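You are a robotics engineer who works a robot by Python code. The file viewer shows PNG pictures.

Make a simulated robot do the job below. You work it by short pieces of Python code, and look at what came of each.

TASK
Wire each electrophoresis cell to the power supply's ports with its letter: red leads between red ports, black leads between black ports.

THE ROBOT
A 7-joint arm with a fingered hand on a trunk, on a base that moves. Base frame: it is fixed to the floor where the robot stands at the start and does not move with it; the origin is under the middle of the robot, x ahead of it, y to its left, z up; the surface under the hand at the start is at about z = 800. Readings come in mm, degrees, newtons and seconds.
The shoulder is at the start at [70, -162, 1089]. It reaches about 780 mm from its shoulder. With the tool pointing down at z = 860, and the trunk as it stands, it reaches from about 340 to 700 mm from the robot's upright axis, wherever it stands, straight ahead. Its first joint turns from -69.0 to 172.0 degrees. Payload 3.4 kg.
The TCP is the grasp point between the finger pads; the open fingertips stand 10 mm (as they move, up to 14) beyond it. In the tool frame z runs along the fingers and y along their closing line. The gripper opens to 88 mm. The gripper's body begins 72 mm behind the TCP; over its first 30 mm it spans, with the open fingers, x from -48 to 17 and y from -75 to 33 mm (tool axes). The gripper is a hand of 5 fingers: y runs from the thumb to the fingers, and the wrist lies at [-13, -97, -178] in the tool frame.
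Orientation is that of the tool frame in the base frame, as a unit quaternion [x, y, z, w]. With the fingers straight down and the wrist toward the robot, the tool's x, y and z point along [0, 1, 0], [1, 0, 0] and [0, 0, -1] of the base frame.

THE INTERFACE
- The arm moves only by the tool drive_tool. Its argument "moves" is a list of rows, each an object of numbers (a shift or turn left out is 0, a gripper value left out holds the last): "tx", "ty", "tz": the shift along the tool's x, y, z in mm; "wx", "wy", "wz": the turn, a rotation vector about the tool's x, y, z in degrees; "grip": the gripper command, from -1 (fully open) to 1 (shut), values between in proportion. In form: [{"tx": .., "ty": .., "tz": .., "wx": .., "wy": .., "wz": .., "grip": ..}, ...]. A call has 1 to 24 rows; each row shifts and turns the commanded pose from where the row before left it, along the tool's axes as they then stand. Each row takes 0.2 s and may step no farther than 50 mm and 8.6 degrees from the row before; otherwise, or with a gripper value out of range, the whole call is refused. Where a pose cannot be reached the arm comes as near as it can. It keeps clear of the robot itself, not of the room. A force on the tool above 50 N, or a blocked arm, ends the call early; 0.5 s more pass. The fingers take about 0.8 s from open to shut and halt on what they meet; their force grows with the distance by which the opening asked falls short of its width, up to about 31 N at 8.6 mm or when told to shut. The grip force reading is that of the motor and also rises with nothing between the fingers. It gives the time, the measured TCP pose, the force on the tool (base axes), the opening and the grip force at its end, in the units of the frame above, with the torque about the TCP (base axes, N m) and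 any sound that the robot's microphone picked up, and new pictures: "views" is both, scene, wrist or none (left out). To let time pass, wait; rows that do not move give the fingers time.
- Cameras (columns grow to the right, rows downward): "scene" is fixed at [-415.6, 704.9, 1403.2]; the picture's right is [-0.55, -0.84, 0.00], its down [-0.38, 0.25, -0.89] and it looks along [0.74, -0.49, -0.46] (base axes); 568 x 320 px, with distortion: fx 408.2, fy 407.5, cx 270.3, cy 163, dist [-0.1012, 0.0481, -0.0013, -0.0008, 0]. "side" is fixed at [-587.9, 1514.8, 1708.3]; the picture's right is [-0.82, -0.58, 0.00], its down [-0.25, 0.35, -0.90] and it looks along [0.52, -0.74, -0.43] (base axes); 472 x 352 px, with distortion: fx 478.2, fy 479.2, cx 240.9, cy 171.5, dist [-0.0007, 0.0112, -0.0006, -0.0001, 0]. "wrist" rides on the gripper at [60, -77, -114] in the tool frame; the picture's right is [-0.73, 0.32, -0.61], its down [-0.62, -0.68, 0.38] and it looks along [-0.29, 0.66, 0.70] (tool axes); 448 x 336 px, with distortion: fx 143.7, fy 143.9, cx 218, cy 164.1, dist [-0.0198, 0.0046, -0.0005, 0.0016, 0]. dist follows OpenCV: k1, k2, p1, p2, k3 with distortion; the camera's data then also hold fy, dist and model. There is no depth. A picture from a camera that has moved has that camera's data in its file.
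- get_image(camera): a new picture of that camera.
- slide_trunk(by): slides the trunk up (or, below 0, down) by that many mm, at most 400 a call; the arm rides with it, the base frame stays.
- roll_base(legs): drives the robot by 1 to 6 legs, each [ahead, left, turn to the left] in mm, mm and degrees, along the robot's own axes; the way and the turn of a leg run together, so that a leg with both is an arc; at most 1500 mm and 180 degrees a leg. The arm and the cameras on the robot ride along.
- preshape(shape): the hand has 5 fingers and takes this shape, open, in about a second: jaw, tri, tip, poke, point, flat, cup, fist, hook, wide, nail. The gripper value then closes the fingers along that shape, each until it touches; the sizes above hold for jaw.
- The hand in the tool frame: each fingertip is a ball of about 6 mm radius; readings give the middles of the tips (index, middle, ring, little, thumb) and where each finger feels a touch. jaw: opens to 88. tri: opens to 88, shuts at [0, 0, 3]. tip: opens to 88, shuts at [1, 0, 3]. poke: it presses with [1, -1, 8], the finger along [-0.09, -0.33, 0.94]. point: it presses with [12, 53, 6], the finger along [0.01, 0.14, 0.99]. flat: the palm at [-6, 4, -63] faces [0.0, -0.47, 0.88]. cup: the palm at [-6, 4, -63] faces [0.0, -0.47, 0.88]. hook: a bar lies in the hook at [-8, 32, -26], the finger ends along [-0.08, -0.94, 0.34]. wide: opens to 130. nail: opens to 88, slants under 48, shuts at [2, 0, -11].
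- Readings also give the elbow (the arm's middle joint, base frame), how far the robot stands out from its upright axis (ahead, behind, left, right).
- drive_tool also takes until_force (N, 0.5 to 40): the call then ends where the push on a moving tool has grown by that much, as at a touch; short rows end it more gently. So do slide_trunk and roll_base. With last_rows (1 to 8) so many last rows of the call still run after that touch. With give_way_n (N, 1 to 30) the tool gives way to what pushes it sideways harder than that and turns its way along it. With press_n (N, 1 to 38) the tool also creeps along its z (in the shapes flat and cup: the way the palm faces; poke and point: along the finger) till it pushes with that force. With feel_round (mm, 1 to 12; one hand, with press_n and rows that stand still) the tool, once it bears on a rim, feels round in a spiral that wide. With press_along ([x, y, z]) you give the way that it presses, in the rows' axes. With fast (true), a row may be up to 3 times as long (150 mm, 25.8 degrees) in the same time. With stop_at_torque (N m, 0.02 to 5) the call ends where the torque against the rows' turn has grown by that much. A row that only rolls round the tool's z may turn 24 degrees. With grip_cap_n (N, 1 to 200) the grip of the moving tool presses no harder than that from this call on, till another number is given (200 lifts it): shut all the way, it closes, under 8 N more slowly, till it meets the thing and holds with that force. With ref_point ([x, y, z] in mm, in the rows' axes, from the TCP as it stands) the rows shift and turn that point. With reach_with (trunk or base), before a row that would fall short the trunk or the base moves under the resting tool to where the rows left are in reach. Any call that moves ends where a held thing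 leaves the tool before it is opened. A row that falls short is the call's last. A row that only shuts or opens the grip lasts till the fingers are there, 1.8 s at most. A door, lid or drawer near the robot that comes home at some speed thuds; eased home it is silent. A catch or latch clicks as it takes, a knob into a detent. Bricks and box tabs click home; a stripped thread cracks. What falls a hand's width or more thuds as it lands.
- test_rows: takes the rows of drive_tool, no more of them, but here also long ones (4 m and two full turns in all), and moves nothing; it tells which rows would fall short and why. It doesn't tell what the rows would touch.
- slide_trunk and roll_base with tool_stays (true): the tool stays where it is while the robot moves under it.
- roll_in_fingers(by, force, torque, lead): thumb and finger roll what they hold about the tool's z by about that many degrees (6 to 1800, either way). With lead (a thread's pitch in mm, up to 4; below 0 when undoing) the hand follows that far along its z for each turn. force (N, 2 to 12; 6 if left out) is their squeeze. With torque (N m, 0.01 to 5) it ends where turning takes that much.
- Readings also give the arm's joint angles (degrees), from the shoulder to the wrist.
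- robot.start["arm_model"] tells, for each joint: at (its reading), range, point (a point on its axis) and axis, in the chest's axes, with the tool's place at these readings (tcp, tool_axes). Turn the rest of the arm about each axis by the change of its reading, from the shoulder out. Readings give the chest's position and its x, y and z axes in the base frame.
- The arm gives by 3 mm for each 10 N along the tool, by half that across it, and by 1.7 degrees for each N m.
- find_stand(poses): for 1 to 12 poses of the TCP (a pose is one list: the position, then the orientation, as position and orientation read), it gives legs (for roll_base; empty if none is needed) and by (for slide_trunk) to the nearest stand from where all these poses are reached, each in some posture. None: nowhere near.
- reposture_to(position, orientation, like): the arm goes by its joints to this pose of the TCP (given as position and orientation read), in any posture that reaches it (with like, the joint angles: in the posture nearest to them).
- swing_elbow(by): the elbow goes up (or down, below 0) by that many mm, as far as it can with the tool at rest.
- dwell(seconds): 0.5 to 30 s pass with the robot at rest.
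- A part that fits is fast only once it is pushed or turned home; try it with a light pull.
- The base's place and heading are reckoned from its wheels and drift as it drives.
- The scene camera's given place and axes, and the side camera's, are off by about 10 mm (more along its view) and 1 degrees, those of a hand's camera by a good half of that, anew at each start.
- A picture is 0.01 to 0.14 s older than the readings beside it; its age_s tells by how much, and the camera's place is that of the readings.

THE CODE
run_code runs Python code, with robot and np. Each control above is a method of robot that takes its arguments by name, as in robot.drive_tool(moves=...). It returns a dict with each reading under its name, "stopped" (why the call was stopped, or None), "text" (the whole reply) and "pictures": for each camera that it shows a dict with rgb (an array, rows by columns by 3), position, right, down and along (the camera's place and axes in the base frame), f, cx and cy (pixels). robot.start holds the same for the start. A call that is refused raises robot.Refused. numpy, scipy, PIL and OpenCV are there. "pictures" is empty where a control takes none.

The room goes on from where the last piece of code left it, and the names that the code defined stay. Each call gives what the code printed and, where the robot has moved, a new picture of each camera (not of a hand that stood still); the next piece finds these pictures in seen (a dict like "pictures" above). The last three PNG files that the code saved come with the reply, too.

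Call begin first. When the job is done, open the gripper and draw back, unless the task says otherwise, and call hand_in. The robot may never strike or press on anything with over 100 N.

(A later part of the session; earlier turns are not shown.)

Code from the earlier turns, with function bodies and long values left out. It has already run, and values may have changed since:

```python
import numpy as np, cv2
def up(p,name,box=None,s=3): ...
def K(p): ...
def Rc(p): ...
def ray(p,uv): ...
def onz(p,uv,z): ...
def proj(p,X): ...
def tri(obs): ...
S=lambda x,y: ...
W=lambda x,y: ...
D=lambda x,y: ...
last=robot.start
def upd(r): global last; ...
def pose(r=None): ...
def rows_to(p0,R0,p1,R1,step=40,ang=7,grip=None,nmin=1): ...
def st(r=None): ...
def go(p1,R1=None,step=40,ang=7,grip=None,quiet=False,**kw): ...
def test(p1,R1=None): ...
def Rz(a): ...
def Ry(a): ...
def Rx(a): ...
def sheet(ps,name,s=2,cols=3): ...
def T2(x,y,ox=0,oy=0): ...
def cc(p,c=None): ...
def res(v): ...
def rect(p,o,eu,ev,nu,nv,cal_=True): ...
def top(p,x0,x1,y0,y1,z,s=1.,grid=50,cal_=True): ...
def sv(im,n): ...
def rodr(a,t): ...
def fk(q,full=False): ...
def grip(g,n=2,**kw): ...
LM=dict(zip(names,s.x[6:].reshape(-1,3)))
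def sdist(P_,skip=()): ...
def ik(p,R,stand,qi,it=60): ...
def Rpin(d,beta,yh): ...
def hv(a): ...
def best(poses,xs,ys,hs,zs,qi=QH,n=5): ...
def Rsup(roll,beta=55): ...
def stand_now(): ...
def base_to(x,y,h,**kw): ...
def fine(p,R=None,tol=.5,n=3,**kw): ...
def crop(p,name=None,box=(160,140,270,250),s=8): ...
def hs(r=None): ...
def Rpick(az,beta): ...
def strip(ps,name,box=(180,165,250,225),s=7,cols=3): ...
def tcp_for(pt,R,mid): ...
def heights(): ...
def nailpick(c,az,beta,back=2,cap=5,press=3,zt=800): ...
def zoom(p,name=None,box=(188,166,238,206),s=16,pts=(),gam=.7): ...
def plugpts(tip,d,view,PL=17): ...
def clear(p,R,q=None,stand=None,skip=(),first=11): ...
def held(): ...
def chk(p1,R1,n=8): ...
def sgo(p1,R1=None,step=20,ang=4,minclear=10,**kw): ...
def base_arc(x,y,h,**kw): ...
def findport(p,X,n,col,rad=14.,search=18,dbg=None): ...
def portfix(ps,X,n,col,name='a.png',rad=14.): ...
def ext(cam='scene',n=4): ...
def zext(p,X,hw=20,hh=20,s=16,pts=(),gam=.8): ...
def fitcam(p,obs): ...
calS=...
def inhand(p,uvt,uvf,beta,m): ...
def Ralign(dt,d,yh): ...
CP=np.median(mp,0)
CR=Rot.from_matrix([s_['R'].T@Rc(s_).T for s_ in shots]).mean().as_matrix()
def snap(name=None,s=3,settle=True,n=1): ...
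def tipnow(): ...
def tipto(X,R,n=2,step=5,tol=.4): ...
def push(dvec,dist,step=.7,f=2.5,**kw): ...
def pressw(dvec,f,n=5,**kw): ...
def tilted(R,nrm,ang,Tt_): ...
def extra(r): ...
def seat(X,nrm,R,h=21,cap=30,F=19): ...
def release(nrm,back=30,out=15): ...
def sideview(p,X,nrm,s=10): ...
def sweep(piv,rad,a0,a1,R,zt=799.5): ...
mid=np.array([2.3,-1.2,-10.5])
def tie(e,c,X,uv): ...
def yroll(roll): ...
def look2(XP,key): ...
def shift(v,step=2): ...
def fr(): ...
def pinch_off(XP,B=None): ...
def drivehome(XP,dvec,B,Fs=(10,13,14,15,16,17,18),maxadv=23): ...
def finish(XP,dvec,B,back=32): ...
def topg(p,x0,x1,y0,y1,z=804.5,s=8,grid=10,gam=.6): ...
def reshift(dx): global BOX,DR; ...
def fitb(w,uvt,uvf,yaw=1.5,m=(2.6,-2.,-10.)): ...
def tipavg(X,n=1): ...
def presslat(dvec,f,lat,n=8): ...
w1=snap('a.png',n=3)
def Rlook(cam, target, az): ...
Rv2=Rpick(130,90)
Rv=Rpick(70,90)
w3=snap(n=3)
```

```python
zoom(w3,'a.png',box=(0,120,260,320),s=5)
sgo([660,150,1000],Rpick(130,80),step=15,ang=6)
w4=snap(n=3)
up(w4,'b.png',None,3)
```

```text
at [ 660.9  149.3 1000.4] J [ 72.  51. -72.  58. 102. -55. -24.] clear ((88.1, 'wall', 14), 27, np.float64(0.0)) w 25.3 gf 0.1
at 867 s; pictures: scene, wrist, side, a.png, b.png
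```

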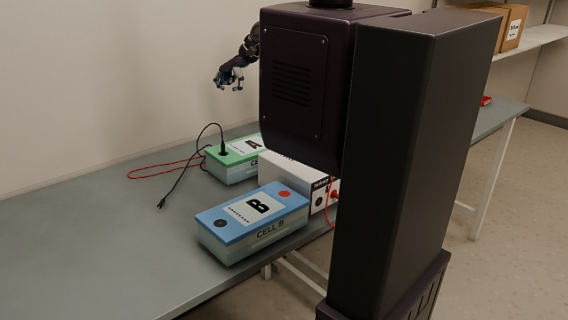

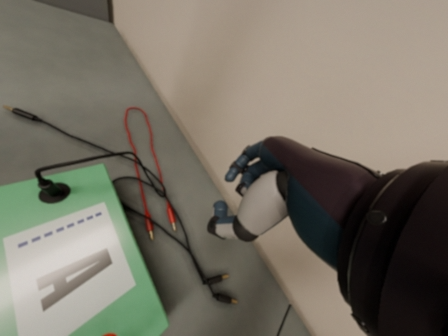

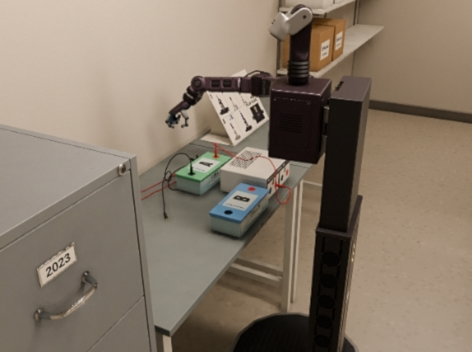

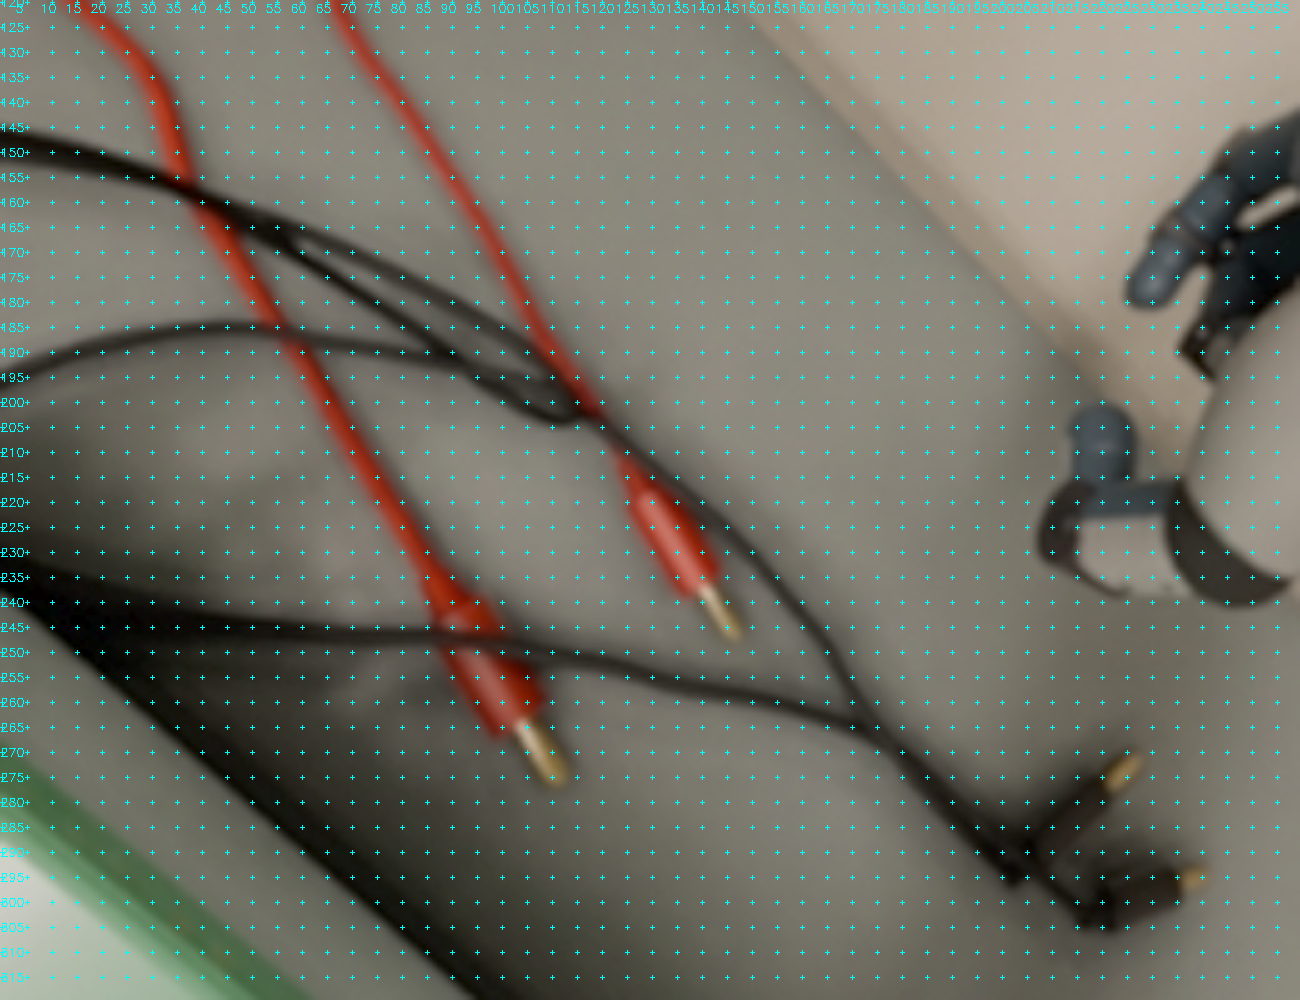

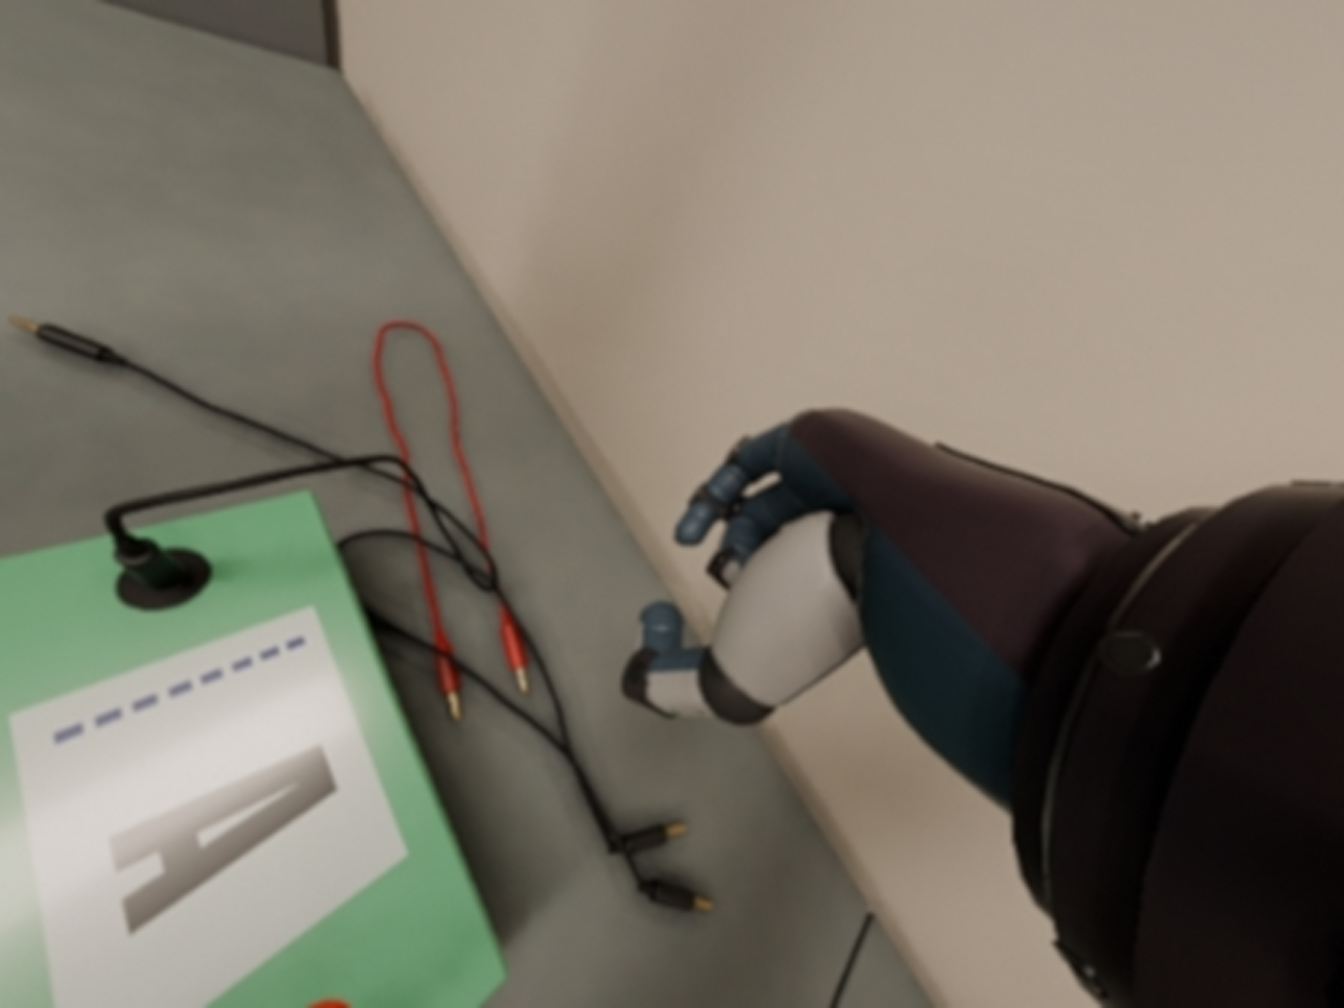

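```python
e=ext(n=4)
qs=tie(e,calS,LM['Ab'],(222.7,153))
pts=[(222.3,140),(221.5,129),(218,124),(213.5,122.8),(207,125.5),(201,132),(197.5,141),(197.5,150)]
im=zoom(e,None,box=(180,110,240,175),s=12,pts=pts)
q4=cc(w4);q1=cc(w1)
im4=zoom(w4,None,box=(20,135,180,215),s=6).copy()
for i,uv in enumerate(pts):
    o,d=ray(qs,uv)
    for t in np.arange(1050,1300,10):
        X=o+d*t;u=proj(q4,X)[0]
        cv2.circle(im4,(int((u[0]-20+.5)*6),int((u[1]-135+.5)*6)),2,(255,0,0) if t%50 else (255,255,0),-1)
        if t%50==0: cv2.putText(im4,'%d:%d'%(i,t),(int((u[0]-20+.5)*6),int((u[1]-135+.5)*6)),0,.35,(0,0,255),1)
sv(im,'a.png');sv(im4,'b.png')
print(proj(q4,LM['Ab']))
```

```text
[[ 52.7 186.6]]
at 867 s; pictures: a.png, b.png
```

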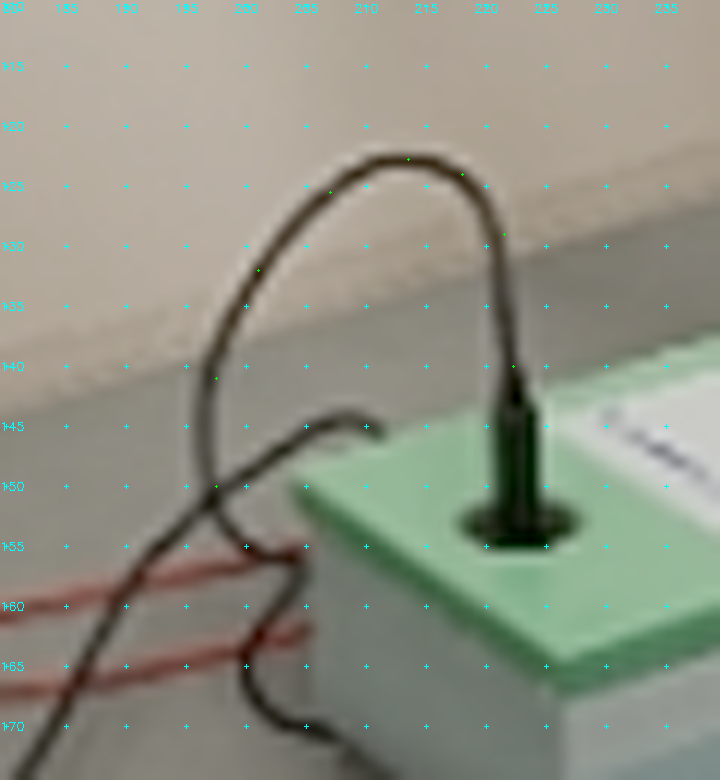

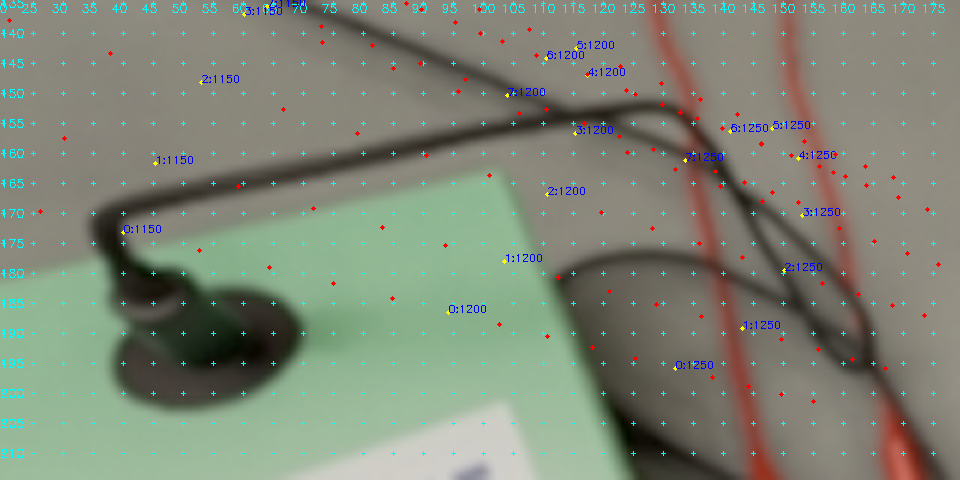

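```python
for uv,t in zip(pts,[1150,1160,1177,1195,1221,1236,1243,1232]):
    o,d=ray(qs,uv);print(uv,o+d*t)
for az in (170,180,190):
    Rr=Rpick(az,90)
    for P in ([560,258,990],[560,258,915]):
        print(az,P,chk(np.array(P,float),Rr),test(P,Rr)[:100])
```

```text
(222.3, 140) [515.1 255.6 916.6]
(221.5, 129) [535.2 247.1 940.8]
(218, 124) [558.4 246.3 947.4]
(213.5, 122.8) [580.2 250.1 944.1]
(207, 125.5) [607.5 258.9 927.5]
(201, 132) [620.9 273.6 904.7]
(197.5, 141) [621.4 286.4 877.8]
(197.5, 150) [602.2 296.2 858.3]
170 [560, 258, 990] ((133.6, 'wall', 14), 26, np.float64(0.0)) every row is in reach
fingertips at the last pose, as now bent (base frame): [[561.0, 277.0, 1001.0]
170 [560, 258, 915] ((108.0, 'cellA', 14), 27, np.float64(0.0)) every row is in reach
fingertips at the last pose, as now bent (base frame): [[561.0, 276.0, 925.0],
180 [560, 258, 990] ((133.0, 'wall', 14), 20, np.float64(0.0)) every row is in reach
fingertips at the last pose, as now bent (base frame): [[557.0, 276.0, 1000.0]
180 [560, 258, 915] ((108.0, 'cellA', 14), 25, np.float64(0.0)) every row is in reach
fingertips at the last pose, as now bent (base frame): [[557.0, 276.0, 926.0],
190 [560, 258, 990] ((132.3, 'wall', 14), 14, np.float64(0.0)) every row is in reach
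fingertips at the last pose, as now bent (base frame): [[554.0, 276.0, 1001.0]
190 [560, 258, 915] ((108.0, 'cellA', 14), 18, np.float64(0.0)) every row is in reach
fingertips at the last pose, as now bent (base frame): [[554.0, 276.0, 926.0],
at 867 s; pictures: scene, wrist, side
```

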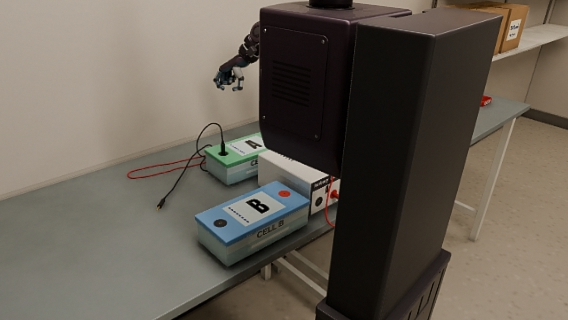

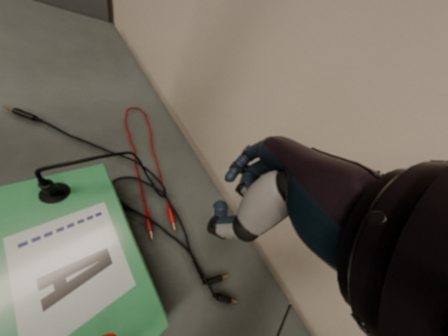

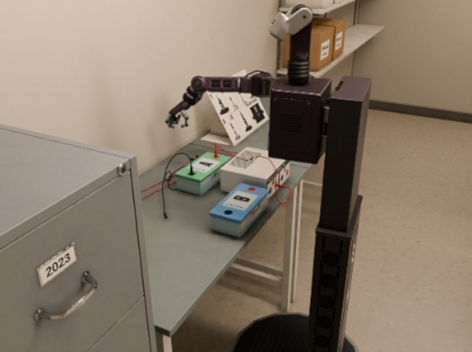

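```python
grip(0.2,3)
Rr=Rpick(180,90)
sgo([600,220,1020],Rpick(160,85),step=20,ang=6)
sgo([572,249,965],Rr,step=12,ang=6)
w=snap(n=1);zoom(w,'a.png',box=(130,130,300,260),s=6,pts=proj(cc(w),[[535,247,941],[558,246,947],[580,250,944],[607,259,927]]))
print(last['width'])
```

```text
at [ 599.5  219.8 1020.3] J [ 72.  50. -70.  73. 104. -64. -39.] clear ((129.1, 'wall', 14), 20, np.float64(0.0)) w 35.2 gf 0.0
at [572.7 249.9 964.7] J [ 66.  46. -71.  72. 105. -64. -59.] clear ((158.1, 'cellA', 14), 18, np.float64(0.0)) w 35.2 gf 0.1
35.2
at 872 s; pictures: scene, wrist, side, a.png
```

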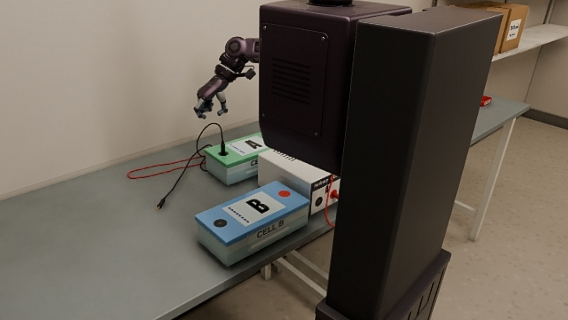

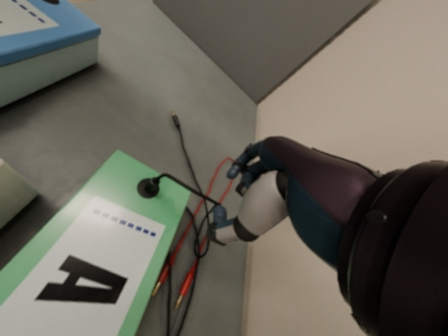

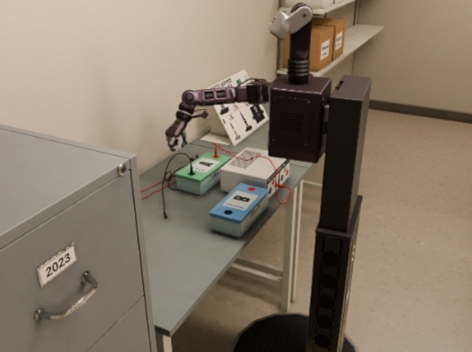

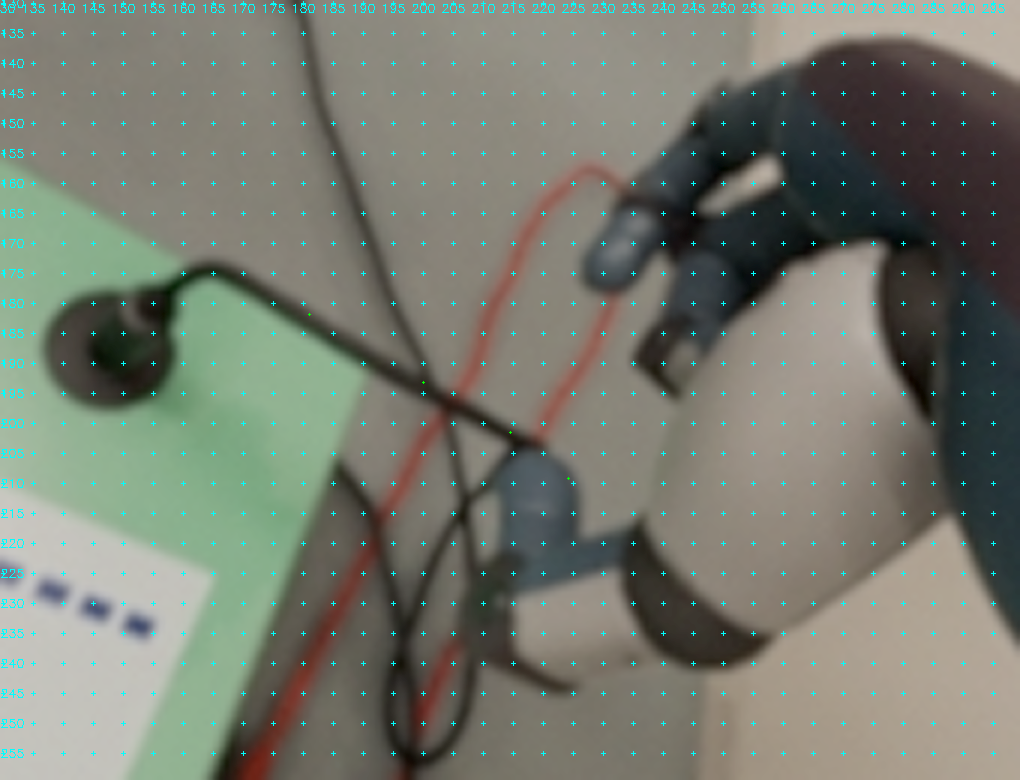

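```python
go([572,248,922],Rr,step=8,quiet=True);hs()
grip(1,5,grip_cap_n=10);hs()
w=snap();zoom(w,'a.png',box=(130,130,300,260),s=6)
go([565,258,1000],Rr,step=8,quiet=True,until_force=3);hs()
w=snap('b.png')
```

```text
w 35.2 gf 0.1 tips [[0.9, 22.8, -11.0], [-7.0, -2.7, -40.0], [1.8, -24.5, -12.5]] touch None F [-0.3, 0.4, 0.0] pos [570.6, 246.9, 922.4] 
  w 0.2 gf 10.2 tips [[3.6, 0.3, -11.2], [-7.1, -3.2, -48.3], [2.2, -8.6, -11.4]] touch None F [0.08, 0.01, -0.03] pos [570.6, 247.0, 922.5] 
pos [567.6 254.2 973.6] F [-0.8 -0.1 -1. ] w 0.2 gf 10.1 J [ 67.  46. -72.  75. 105. -64. -57.] stop stopped in row 8: the force on the tool changed by as much as was asked; the commanded pose now lies on the row's line, as far along as the tool got
   err 26.8 mm 0.4 deg
  w 0.2 gf 10.1 tips [[3.6, 0.3, -11.2], [-6.6, -2.1, -48.5], [2.5, -7.1, -11.6]] touch None F [-0.8, -0.1, -1.0] pos [567.6, 254.2, 973.6]
at 881 s; pictures: scene, wrist, side, a.png, b.png
```

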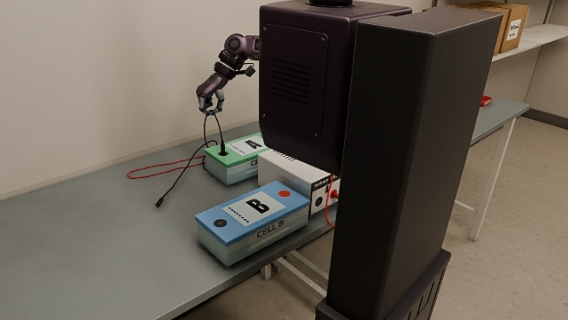

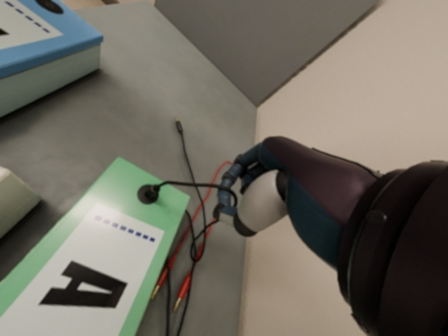

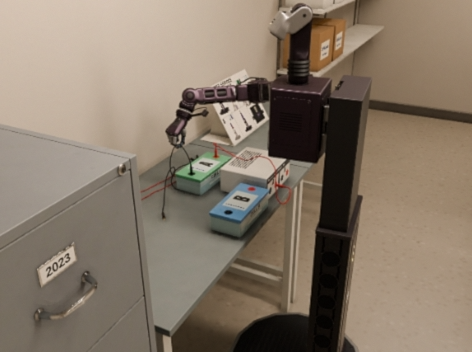

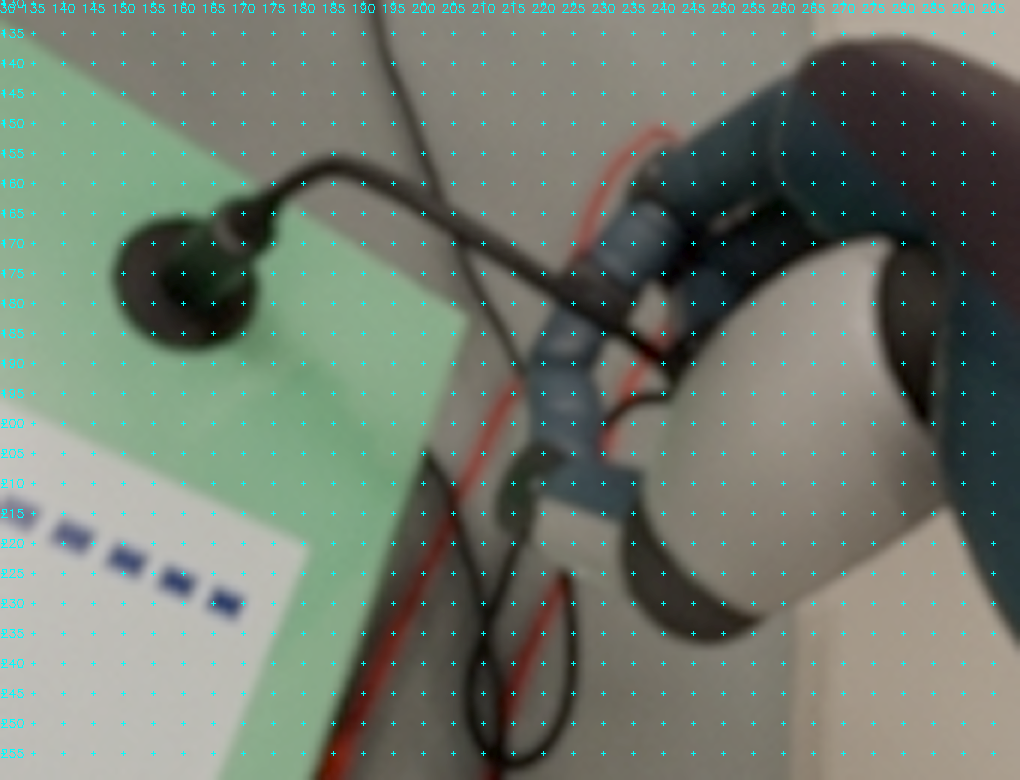

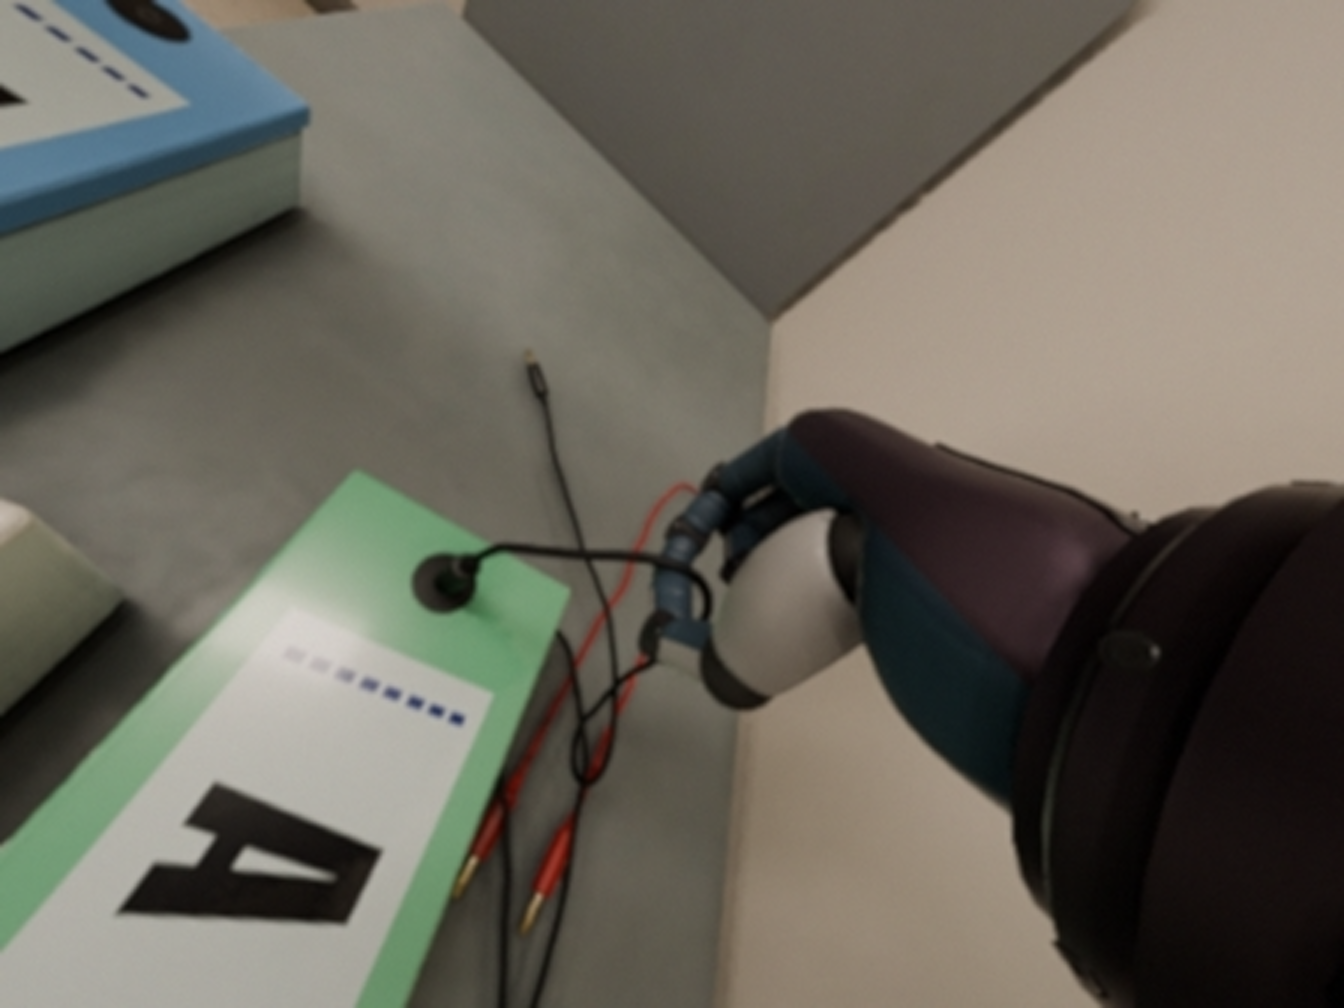

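```python
upd(robot.dwell(seconds=.6));print(last['mean force'])
for i in range(4):
    r=push([-.1,.15,.98],20,2.5,4);s0=r['stopped'];upd(robot.dwell(seconds=.5));print(pose()[0],last['mean force'],bool(s0))
w=snap('b.png');e=ext();zoom(e,'a.png',box=(140,70,290,220),s=6)
```

```text
[-0.65, 0.08, -1.04]
[567.3 255.4 981.2] [-1.37, -0.21, -1.82] True
[567.1 255.2 982.7] [-0.94, -0.1, -2.16] True
[566.1 256.7 986.5] [-0.21, 0.21, -1.78] True
[566.  256.  989.1] [-0.46, -0.09, -1.83] True
at 890 s; pictures: scene, wrist, side, b.png, a.png
```

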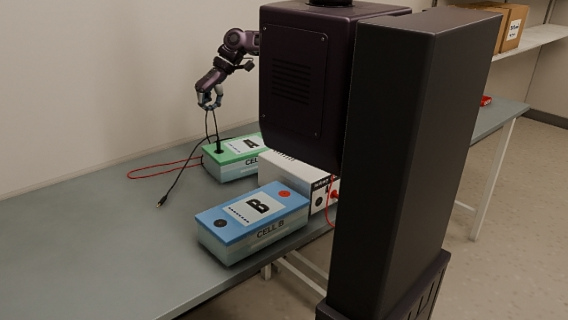

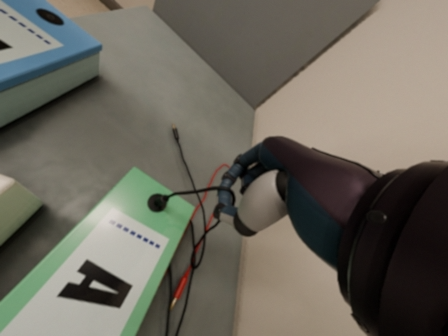

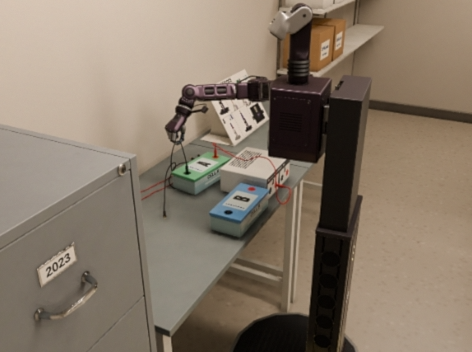

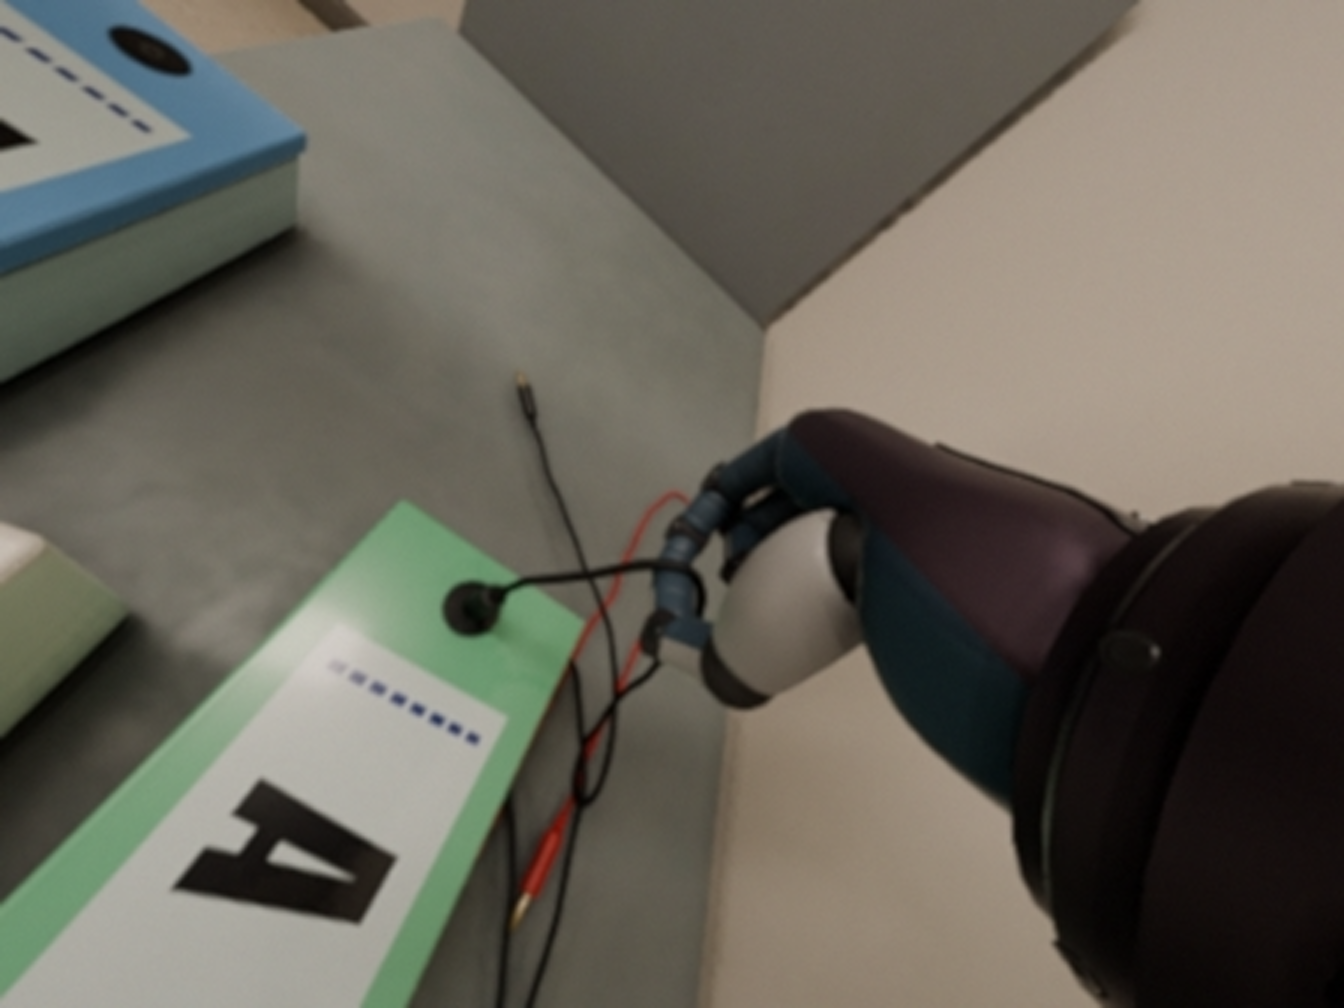

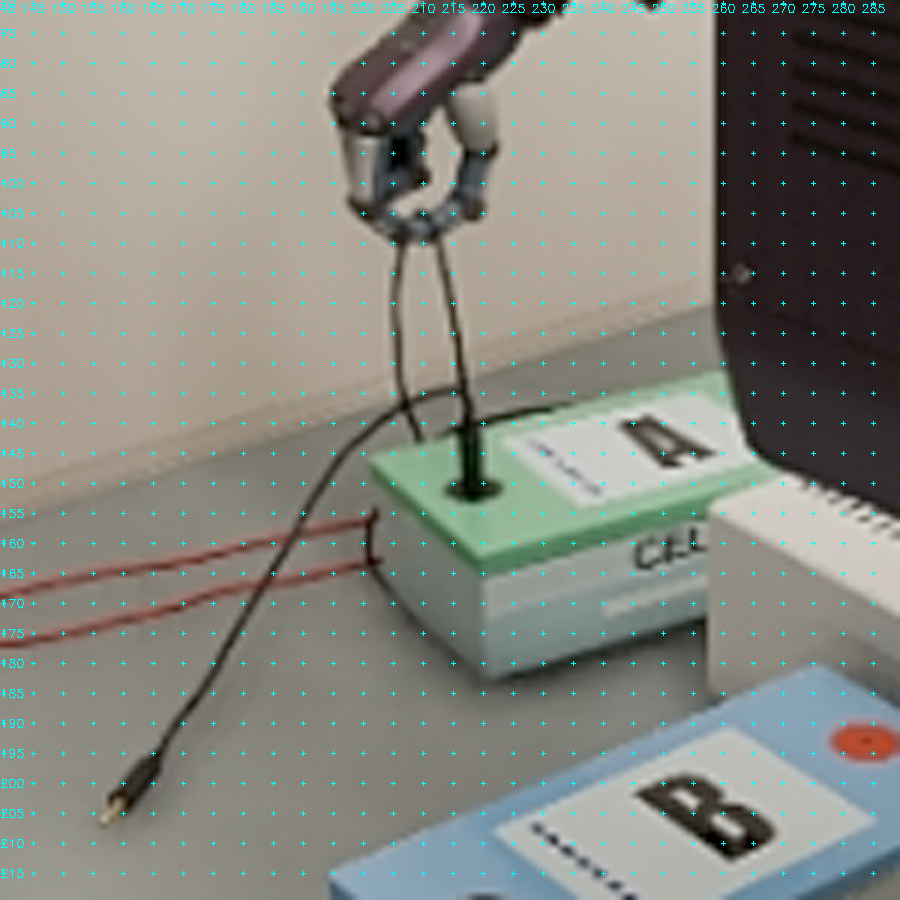

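```python
shift([-6,-1,-3],1.5);upd(robot.dwell(seconds=.5));print(pose()[0],last['mean force'])
shift([-4,-1,-22],1.5);upd(robot.dwell(seconds=.7));print(pose()[0],last['mean force'])
w=snap('b.png',n=2);e=ext();zoom(e,'a.png',box=(140,70,290,220),s=6)
print(portfix([w],LM['Ab']+[15,0,0],[0,0,1.],'k',name='c.png'))
print(portfix([w4],LM['Ab'],[0,0,1.],'k',name=None))
```

```text
[561.  255.  986.4] [-0.24, -0.05, -0.08]
[556.2 253.8 962.4] [0.14, -0.14, -0.02]
  on plane [531.7 251.8 876.6] r 14.1 n 81 res 0.11
  triangulated [531.7 251.8 876.6] 0
[531.7 251.8 876.6]
  on plane [515.1 248.1 876.6] r 14.1 n 81 res 0.09
  triangulated [515.1 248.1 876.6] 0
[515.1 248.1 876.6]
at 898 s; pictures: scene, wrist, side, b.png, a.png, c.png
```

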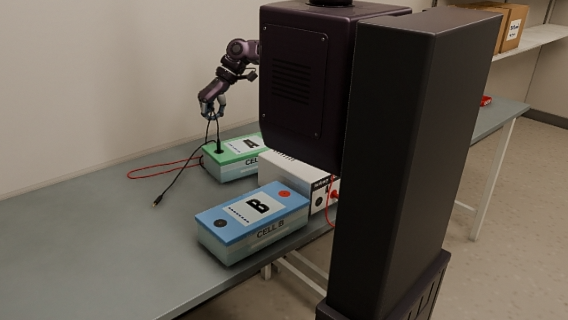

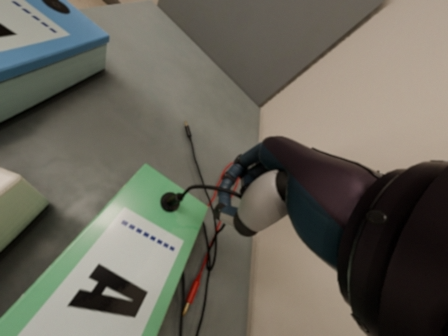

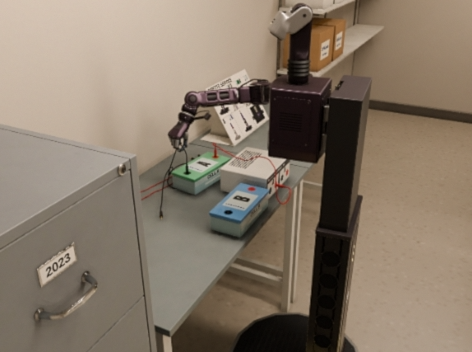

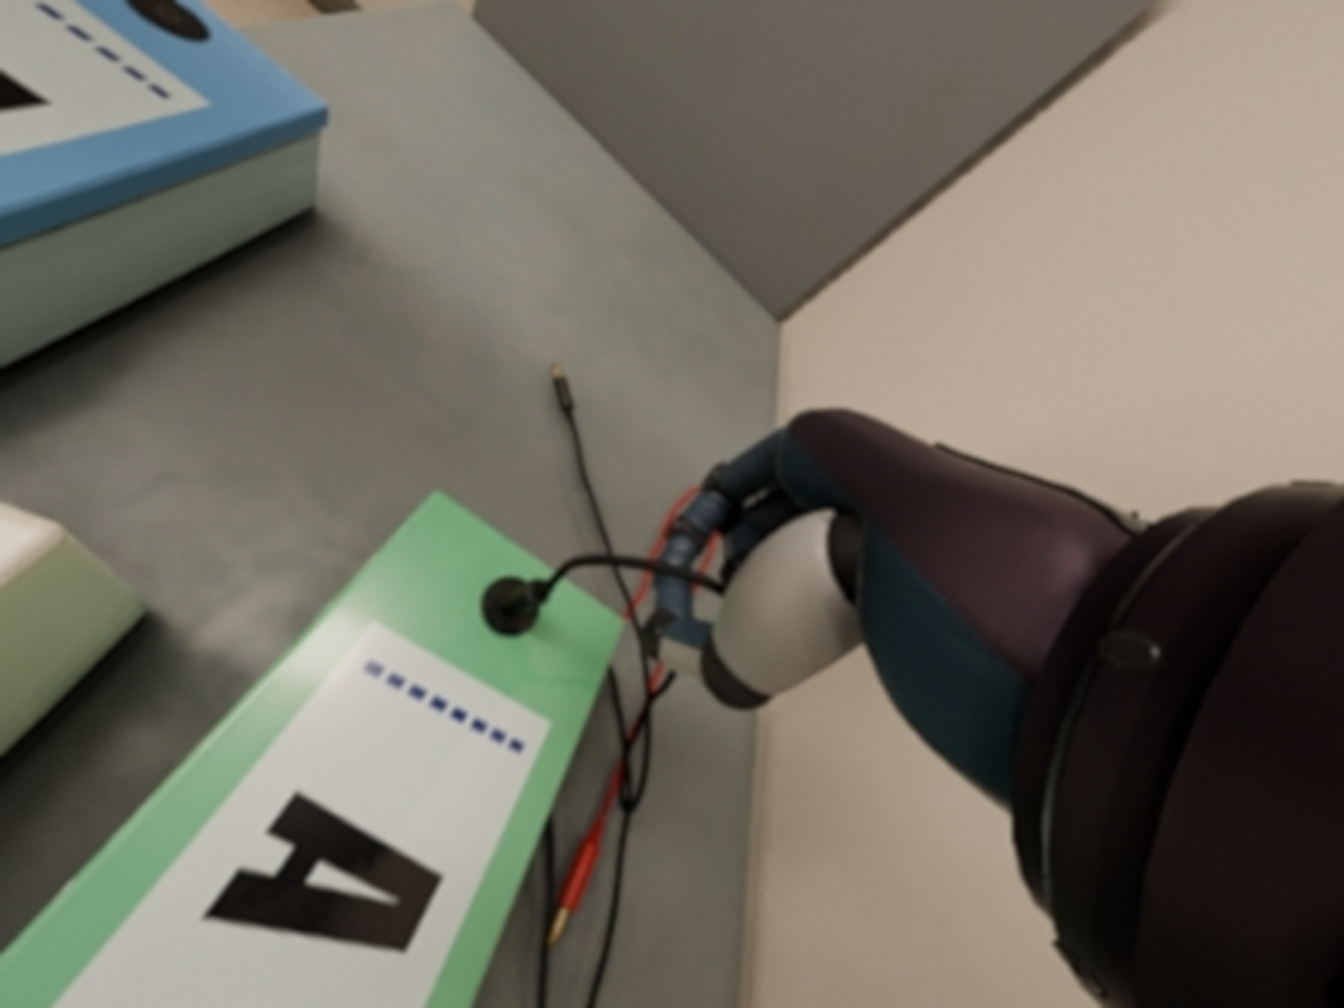

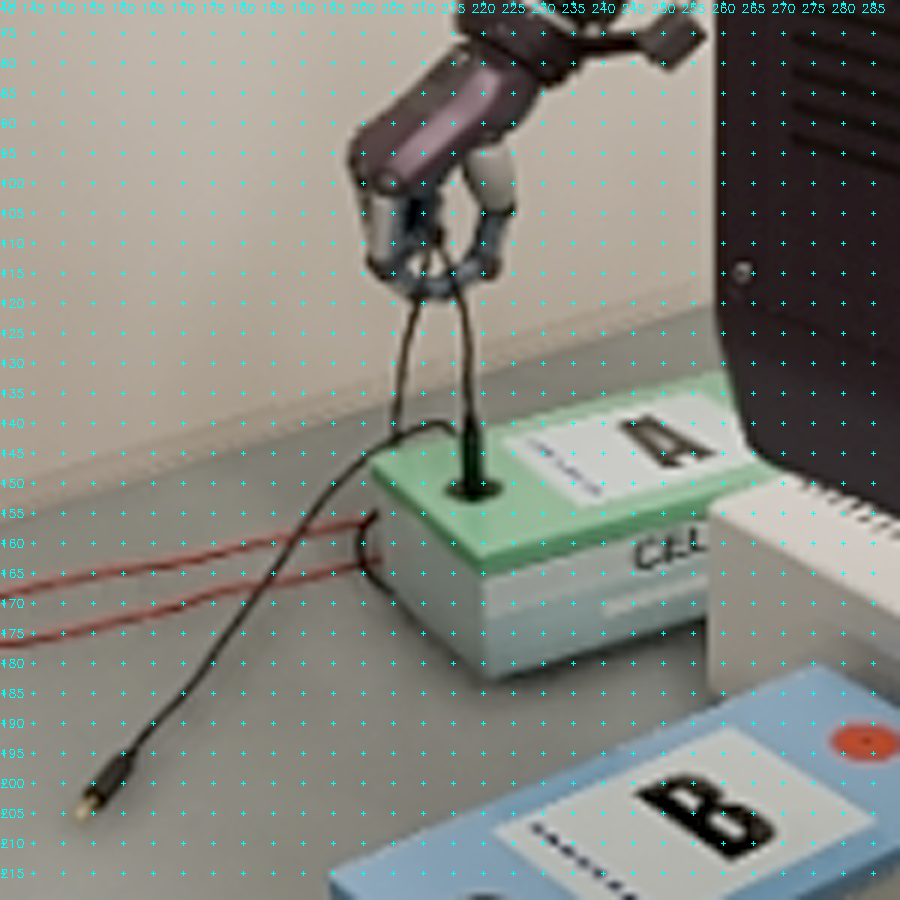

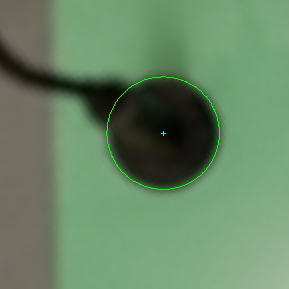

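```python
go([566,252,945],Rr,step=5,quiet=True)
grip(0.0,4);hs()
go([572,252,1030],Rr,step=8,quiet=True);hs()
upd(robot.dwell(seconds=1));e=ext();zoom(e,'a.png',box=(140,70,290,220),s=6)
ps=[(tcp_for([700,20,805],Rpick(165,90),mid),Rpick(165,90)),(tcp_for([700,200,900],Rpick(140,90),mid),Rpick(140,90))]
o=best(ps,[0,40,80],[0,60,120,200],[15,30,45],[1120,1180],n=10)
```

```text
w 43.6 gf 0.2 tips [[-0.1, 28.4, -10.9], [-7.1, -3.4, -40.0], [0.0, -28.8, -10.8]] touch None F [-0.02, -0.04, -0.27] pos [564.9, 251.2, 946.2] 
pos [ 573.8  253.9 1028.5] F [ 1.  -0.3  0.4] w 43.6 gf 0.1 J [ 73.  47. -70.  75. 106. -70. -53.] stop None
   err 3.0 mm 0.7 deg
  w 43.6 gf 0.1 tips [[-0.1, 28.4, -10.9], [-7.1, -3.4, -40.0], [0.0, -28.8, -10.8]] touch None F [1.0, -0.3, 0.4] pos [573.8, 253.9, 1028.5] 
(np.float64(35.8), (40, 0, 30, 1120), (50.7, 'card', 20), [array([ 76.,  51., -99.,  56., 128., -44., -60.]), array([  93.,   31., -109.,   60.,   94.,  -39.,   12.])])
(np.float64(35.6), (80, 60, 15, 1180), (62.3, 'card', 20), [array([ 68.,  36., -93.,  49., 125., -45., -68.]), array([  88.,   20., -111.,   65.,   88.,  -33.,   15.])])
(np.float64(35.5), (80, 60, 15, 1120), (51.4, 'card', 20), [array([ 77.,  41., -99.,  60., 124., -46., -59.]), array([  94.,   22., -109.,   69.,   91.,  -39.,   15.])])
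(np.float64(35.3), (80, 0, 30, 1120), (28.2, 'card', 20), [array([  81.,   58., -107.,   73.,  123.,  -36.,  -50.]), array([  96.,   35., -112.,   76.,   82.,  -39.,   28.])])
(np.float64(34.2), (80, 0, 15, 1120), (38.9, 'card', 20), [array([ 78.,  34., -99.,  58., 120., -43., -52.]), array([  91.,   11., -106.,   57.,   92.,  -41.,   14.])])
(np.float64(33.3), (80, 60, 30, 1120), (43.7, 'card', 20), [array([  80.,   65., -107.,   73.,  130.,  -38.,  -60.]), array([  98.,   45., -114.,   84.,   82.,  -38.,   26.])])
(np.float64(31.9), (80, 0, 15, 1180), (50.9, 'card', 20), [array([ 69.,  29., -94.,  47., 121., -43., -62.]), array([  85.,    9., -108.,   51.,   90.,  -36.,   12.])])
(np.float64(31.5), (80, 120, 15, 1120), (59.7, 'ps', 30), [array([ 76.,  47., -98.,  58., 128., -49., -68.]), array([  95.,   32., -111.,   77.,   91.,  -37.,   12.])])
(np.float64(31.0), (40, 60, 30, 1120), (65.0, 'table', 14), [array([ 75.,  57., -99.,  55., 133., -47., -68.]), array([  95.,   41., -112.,   70.,   94.,  -38.,   11.])])
(np.float64(28.9), (80, 0, 45, 1120), (29.2, 'card', 20), [array([  87.,   79., -118.,   81.,  130.,  -31.,  -55.]), array([ 100.,   59., -115.,   89.,   75.,  -40.,   35.])])
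at 907 s; pictures: scene, wrist, side, a.png
```

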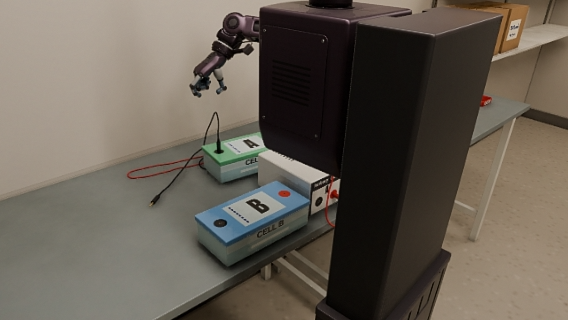

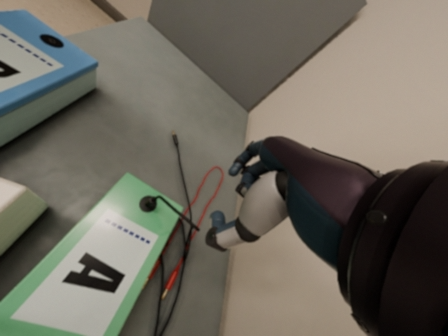

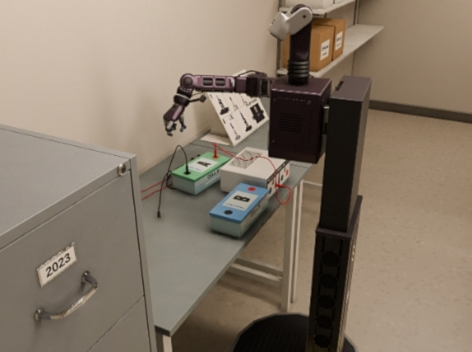

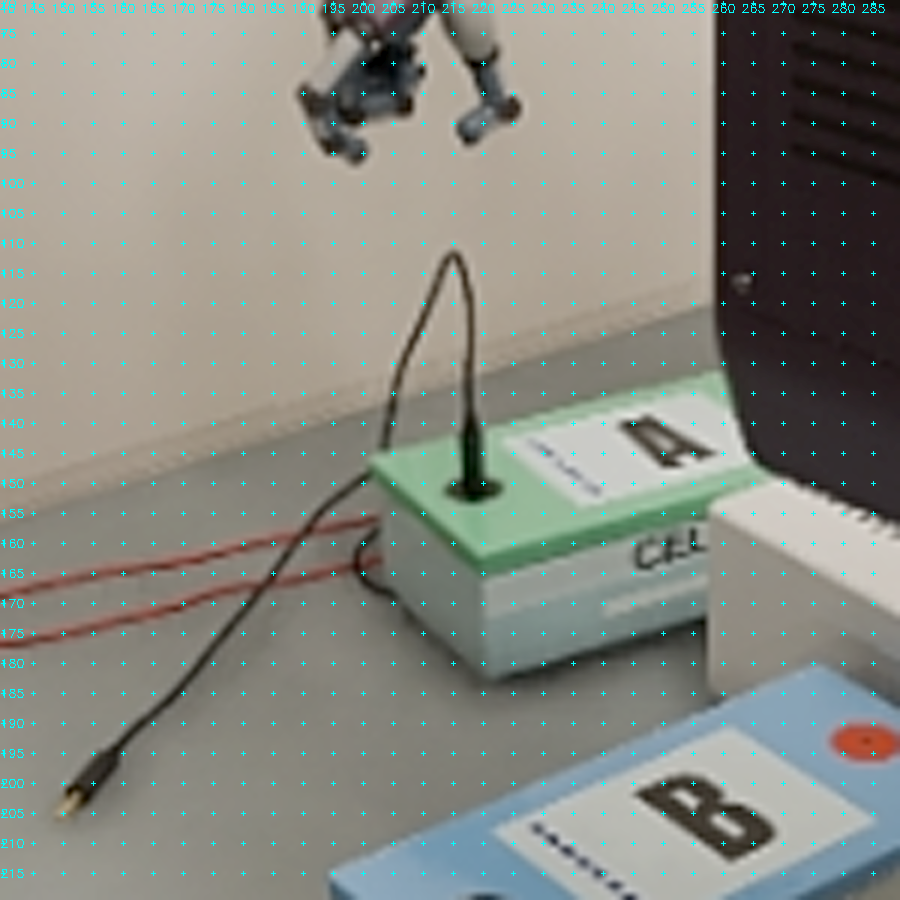

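```python
grip(0.5,3)
sgo([560,220,1060],Rpick(160,90),step=20)
base_arc(25,55,24);st();print(stand_now())
reshift([0,-5])
Rv=Rpick(160,90)
sgo([690,20,960],Rv,step=20)
upd(robot.slide_trunk(by=-70,tool_stays=True));print(stand_now())
sgo([720,5,870],Rv,step=15)
w=snap('a.png',n=3);sv(topg(w,630,760,-50,130,s=7),'b.png')
```

```text
at [ 558.6  219.6 1062. ] J [ 74.  59. -70.  93.  97. -62. -26.] clear ((159.9, 'table', 32), 14, np.float64(0.0)) w 22.6 gf 0.1
base [20.7, 55.8, 24.4] None tcp [591.7, 76.2, 1060.3] w 22.6
pos [ 591.7   76.2 1060.3] F [-0.4  0.  -0.9] w 22.6 gf 0.0 J [ 74.  59. -70.  93.  98. -62. -27.] stop None
(20.7, 55.8, 24.4, 1257.5)
at [690.5  20.5 961.8] J [ 65.  49. -67.  57. 102. -58. -50.] clear ((97.9, 'card', 21), 20, np.float64(0.0)) w 22.6 gf 0.0
(20.7, 55.7, 24.4, 1188.8)
at [720.1   5.3 870. ] J [ 67.  39. -64.  32. 106. -62. -67.] clear ((70.7, 'card', 21), 18, np.float64(0.0)) w 22.6 gf 0.1
at 918 s; pictures: scene, wrist, side, a.png, b.png
```

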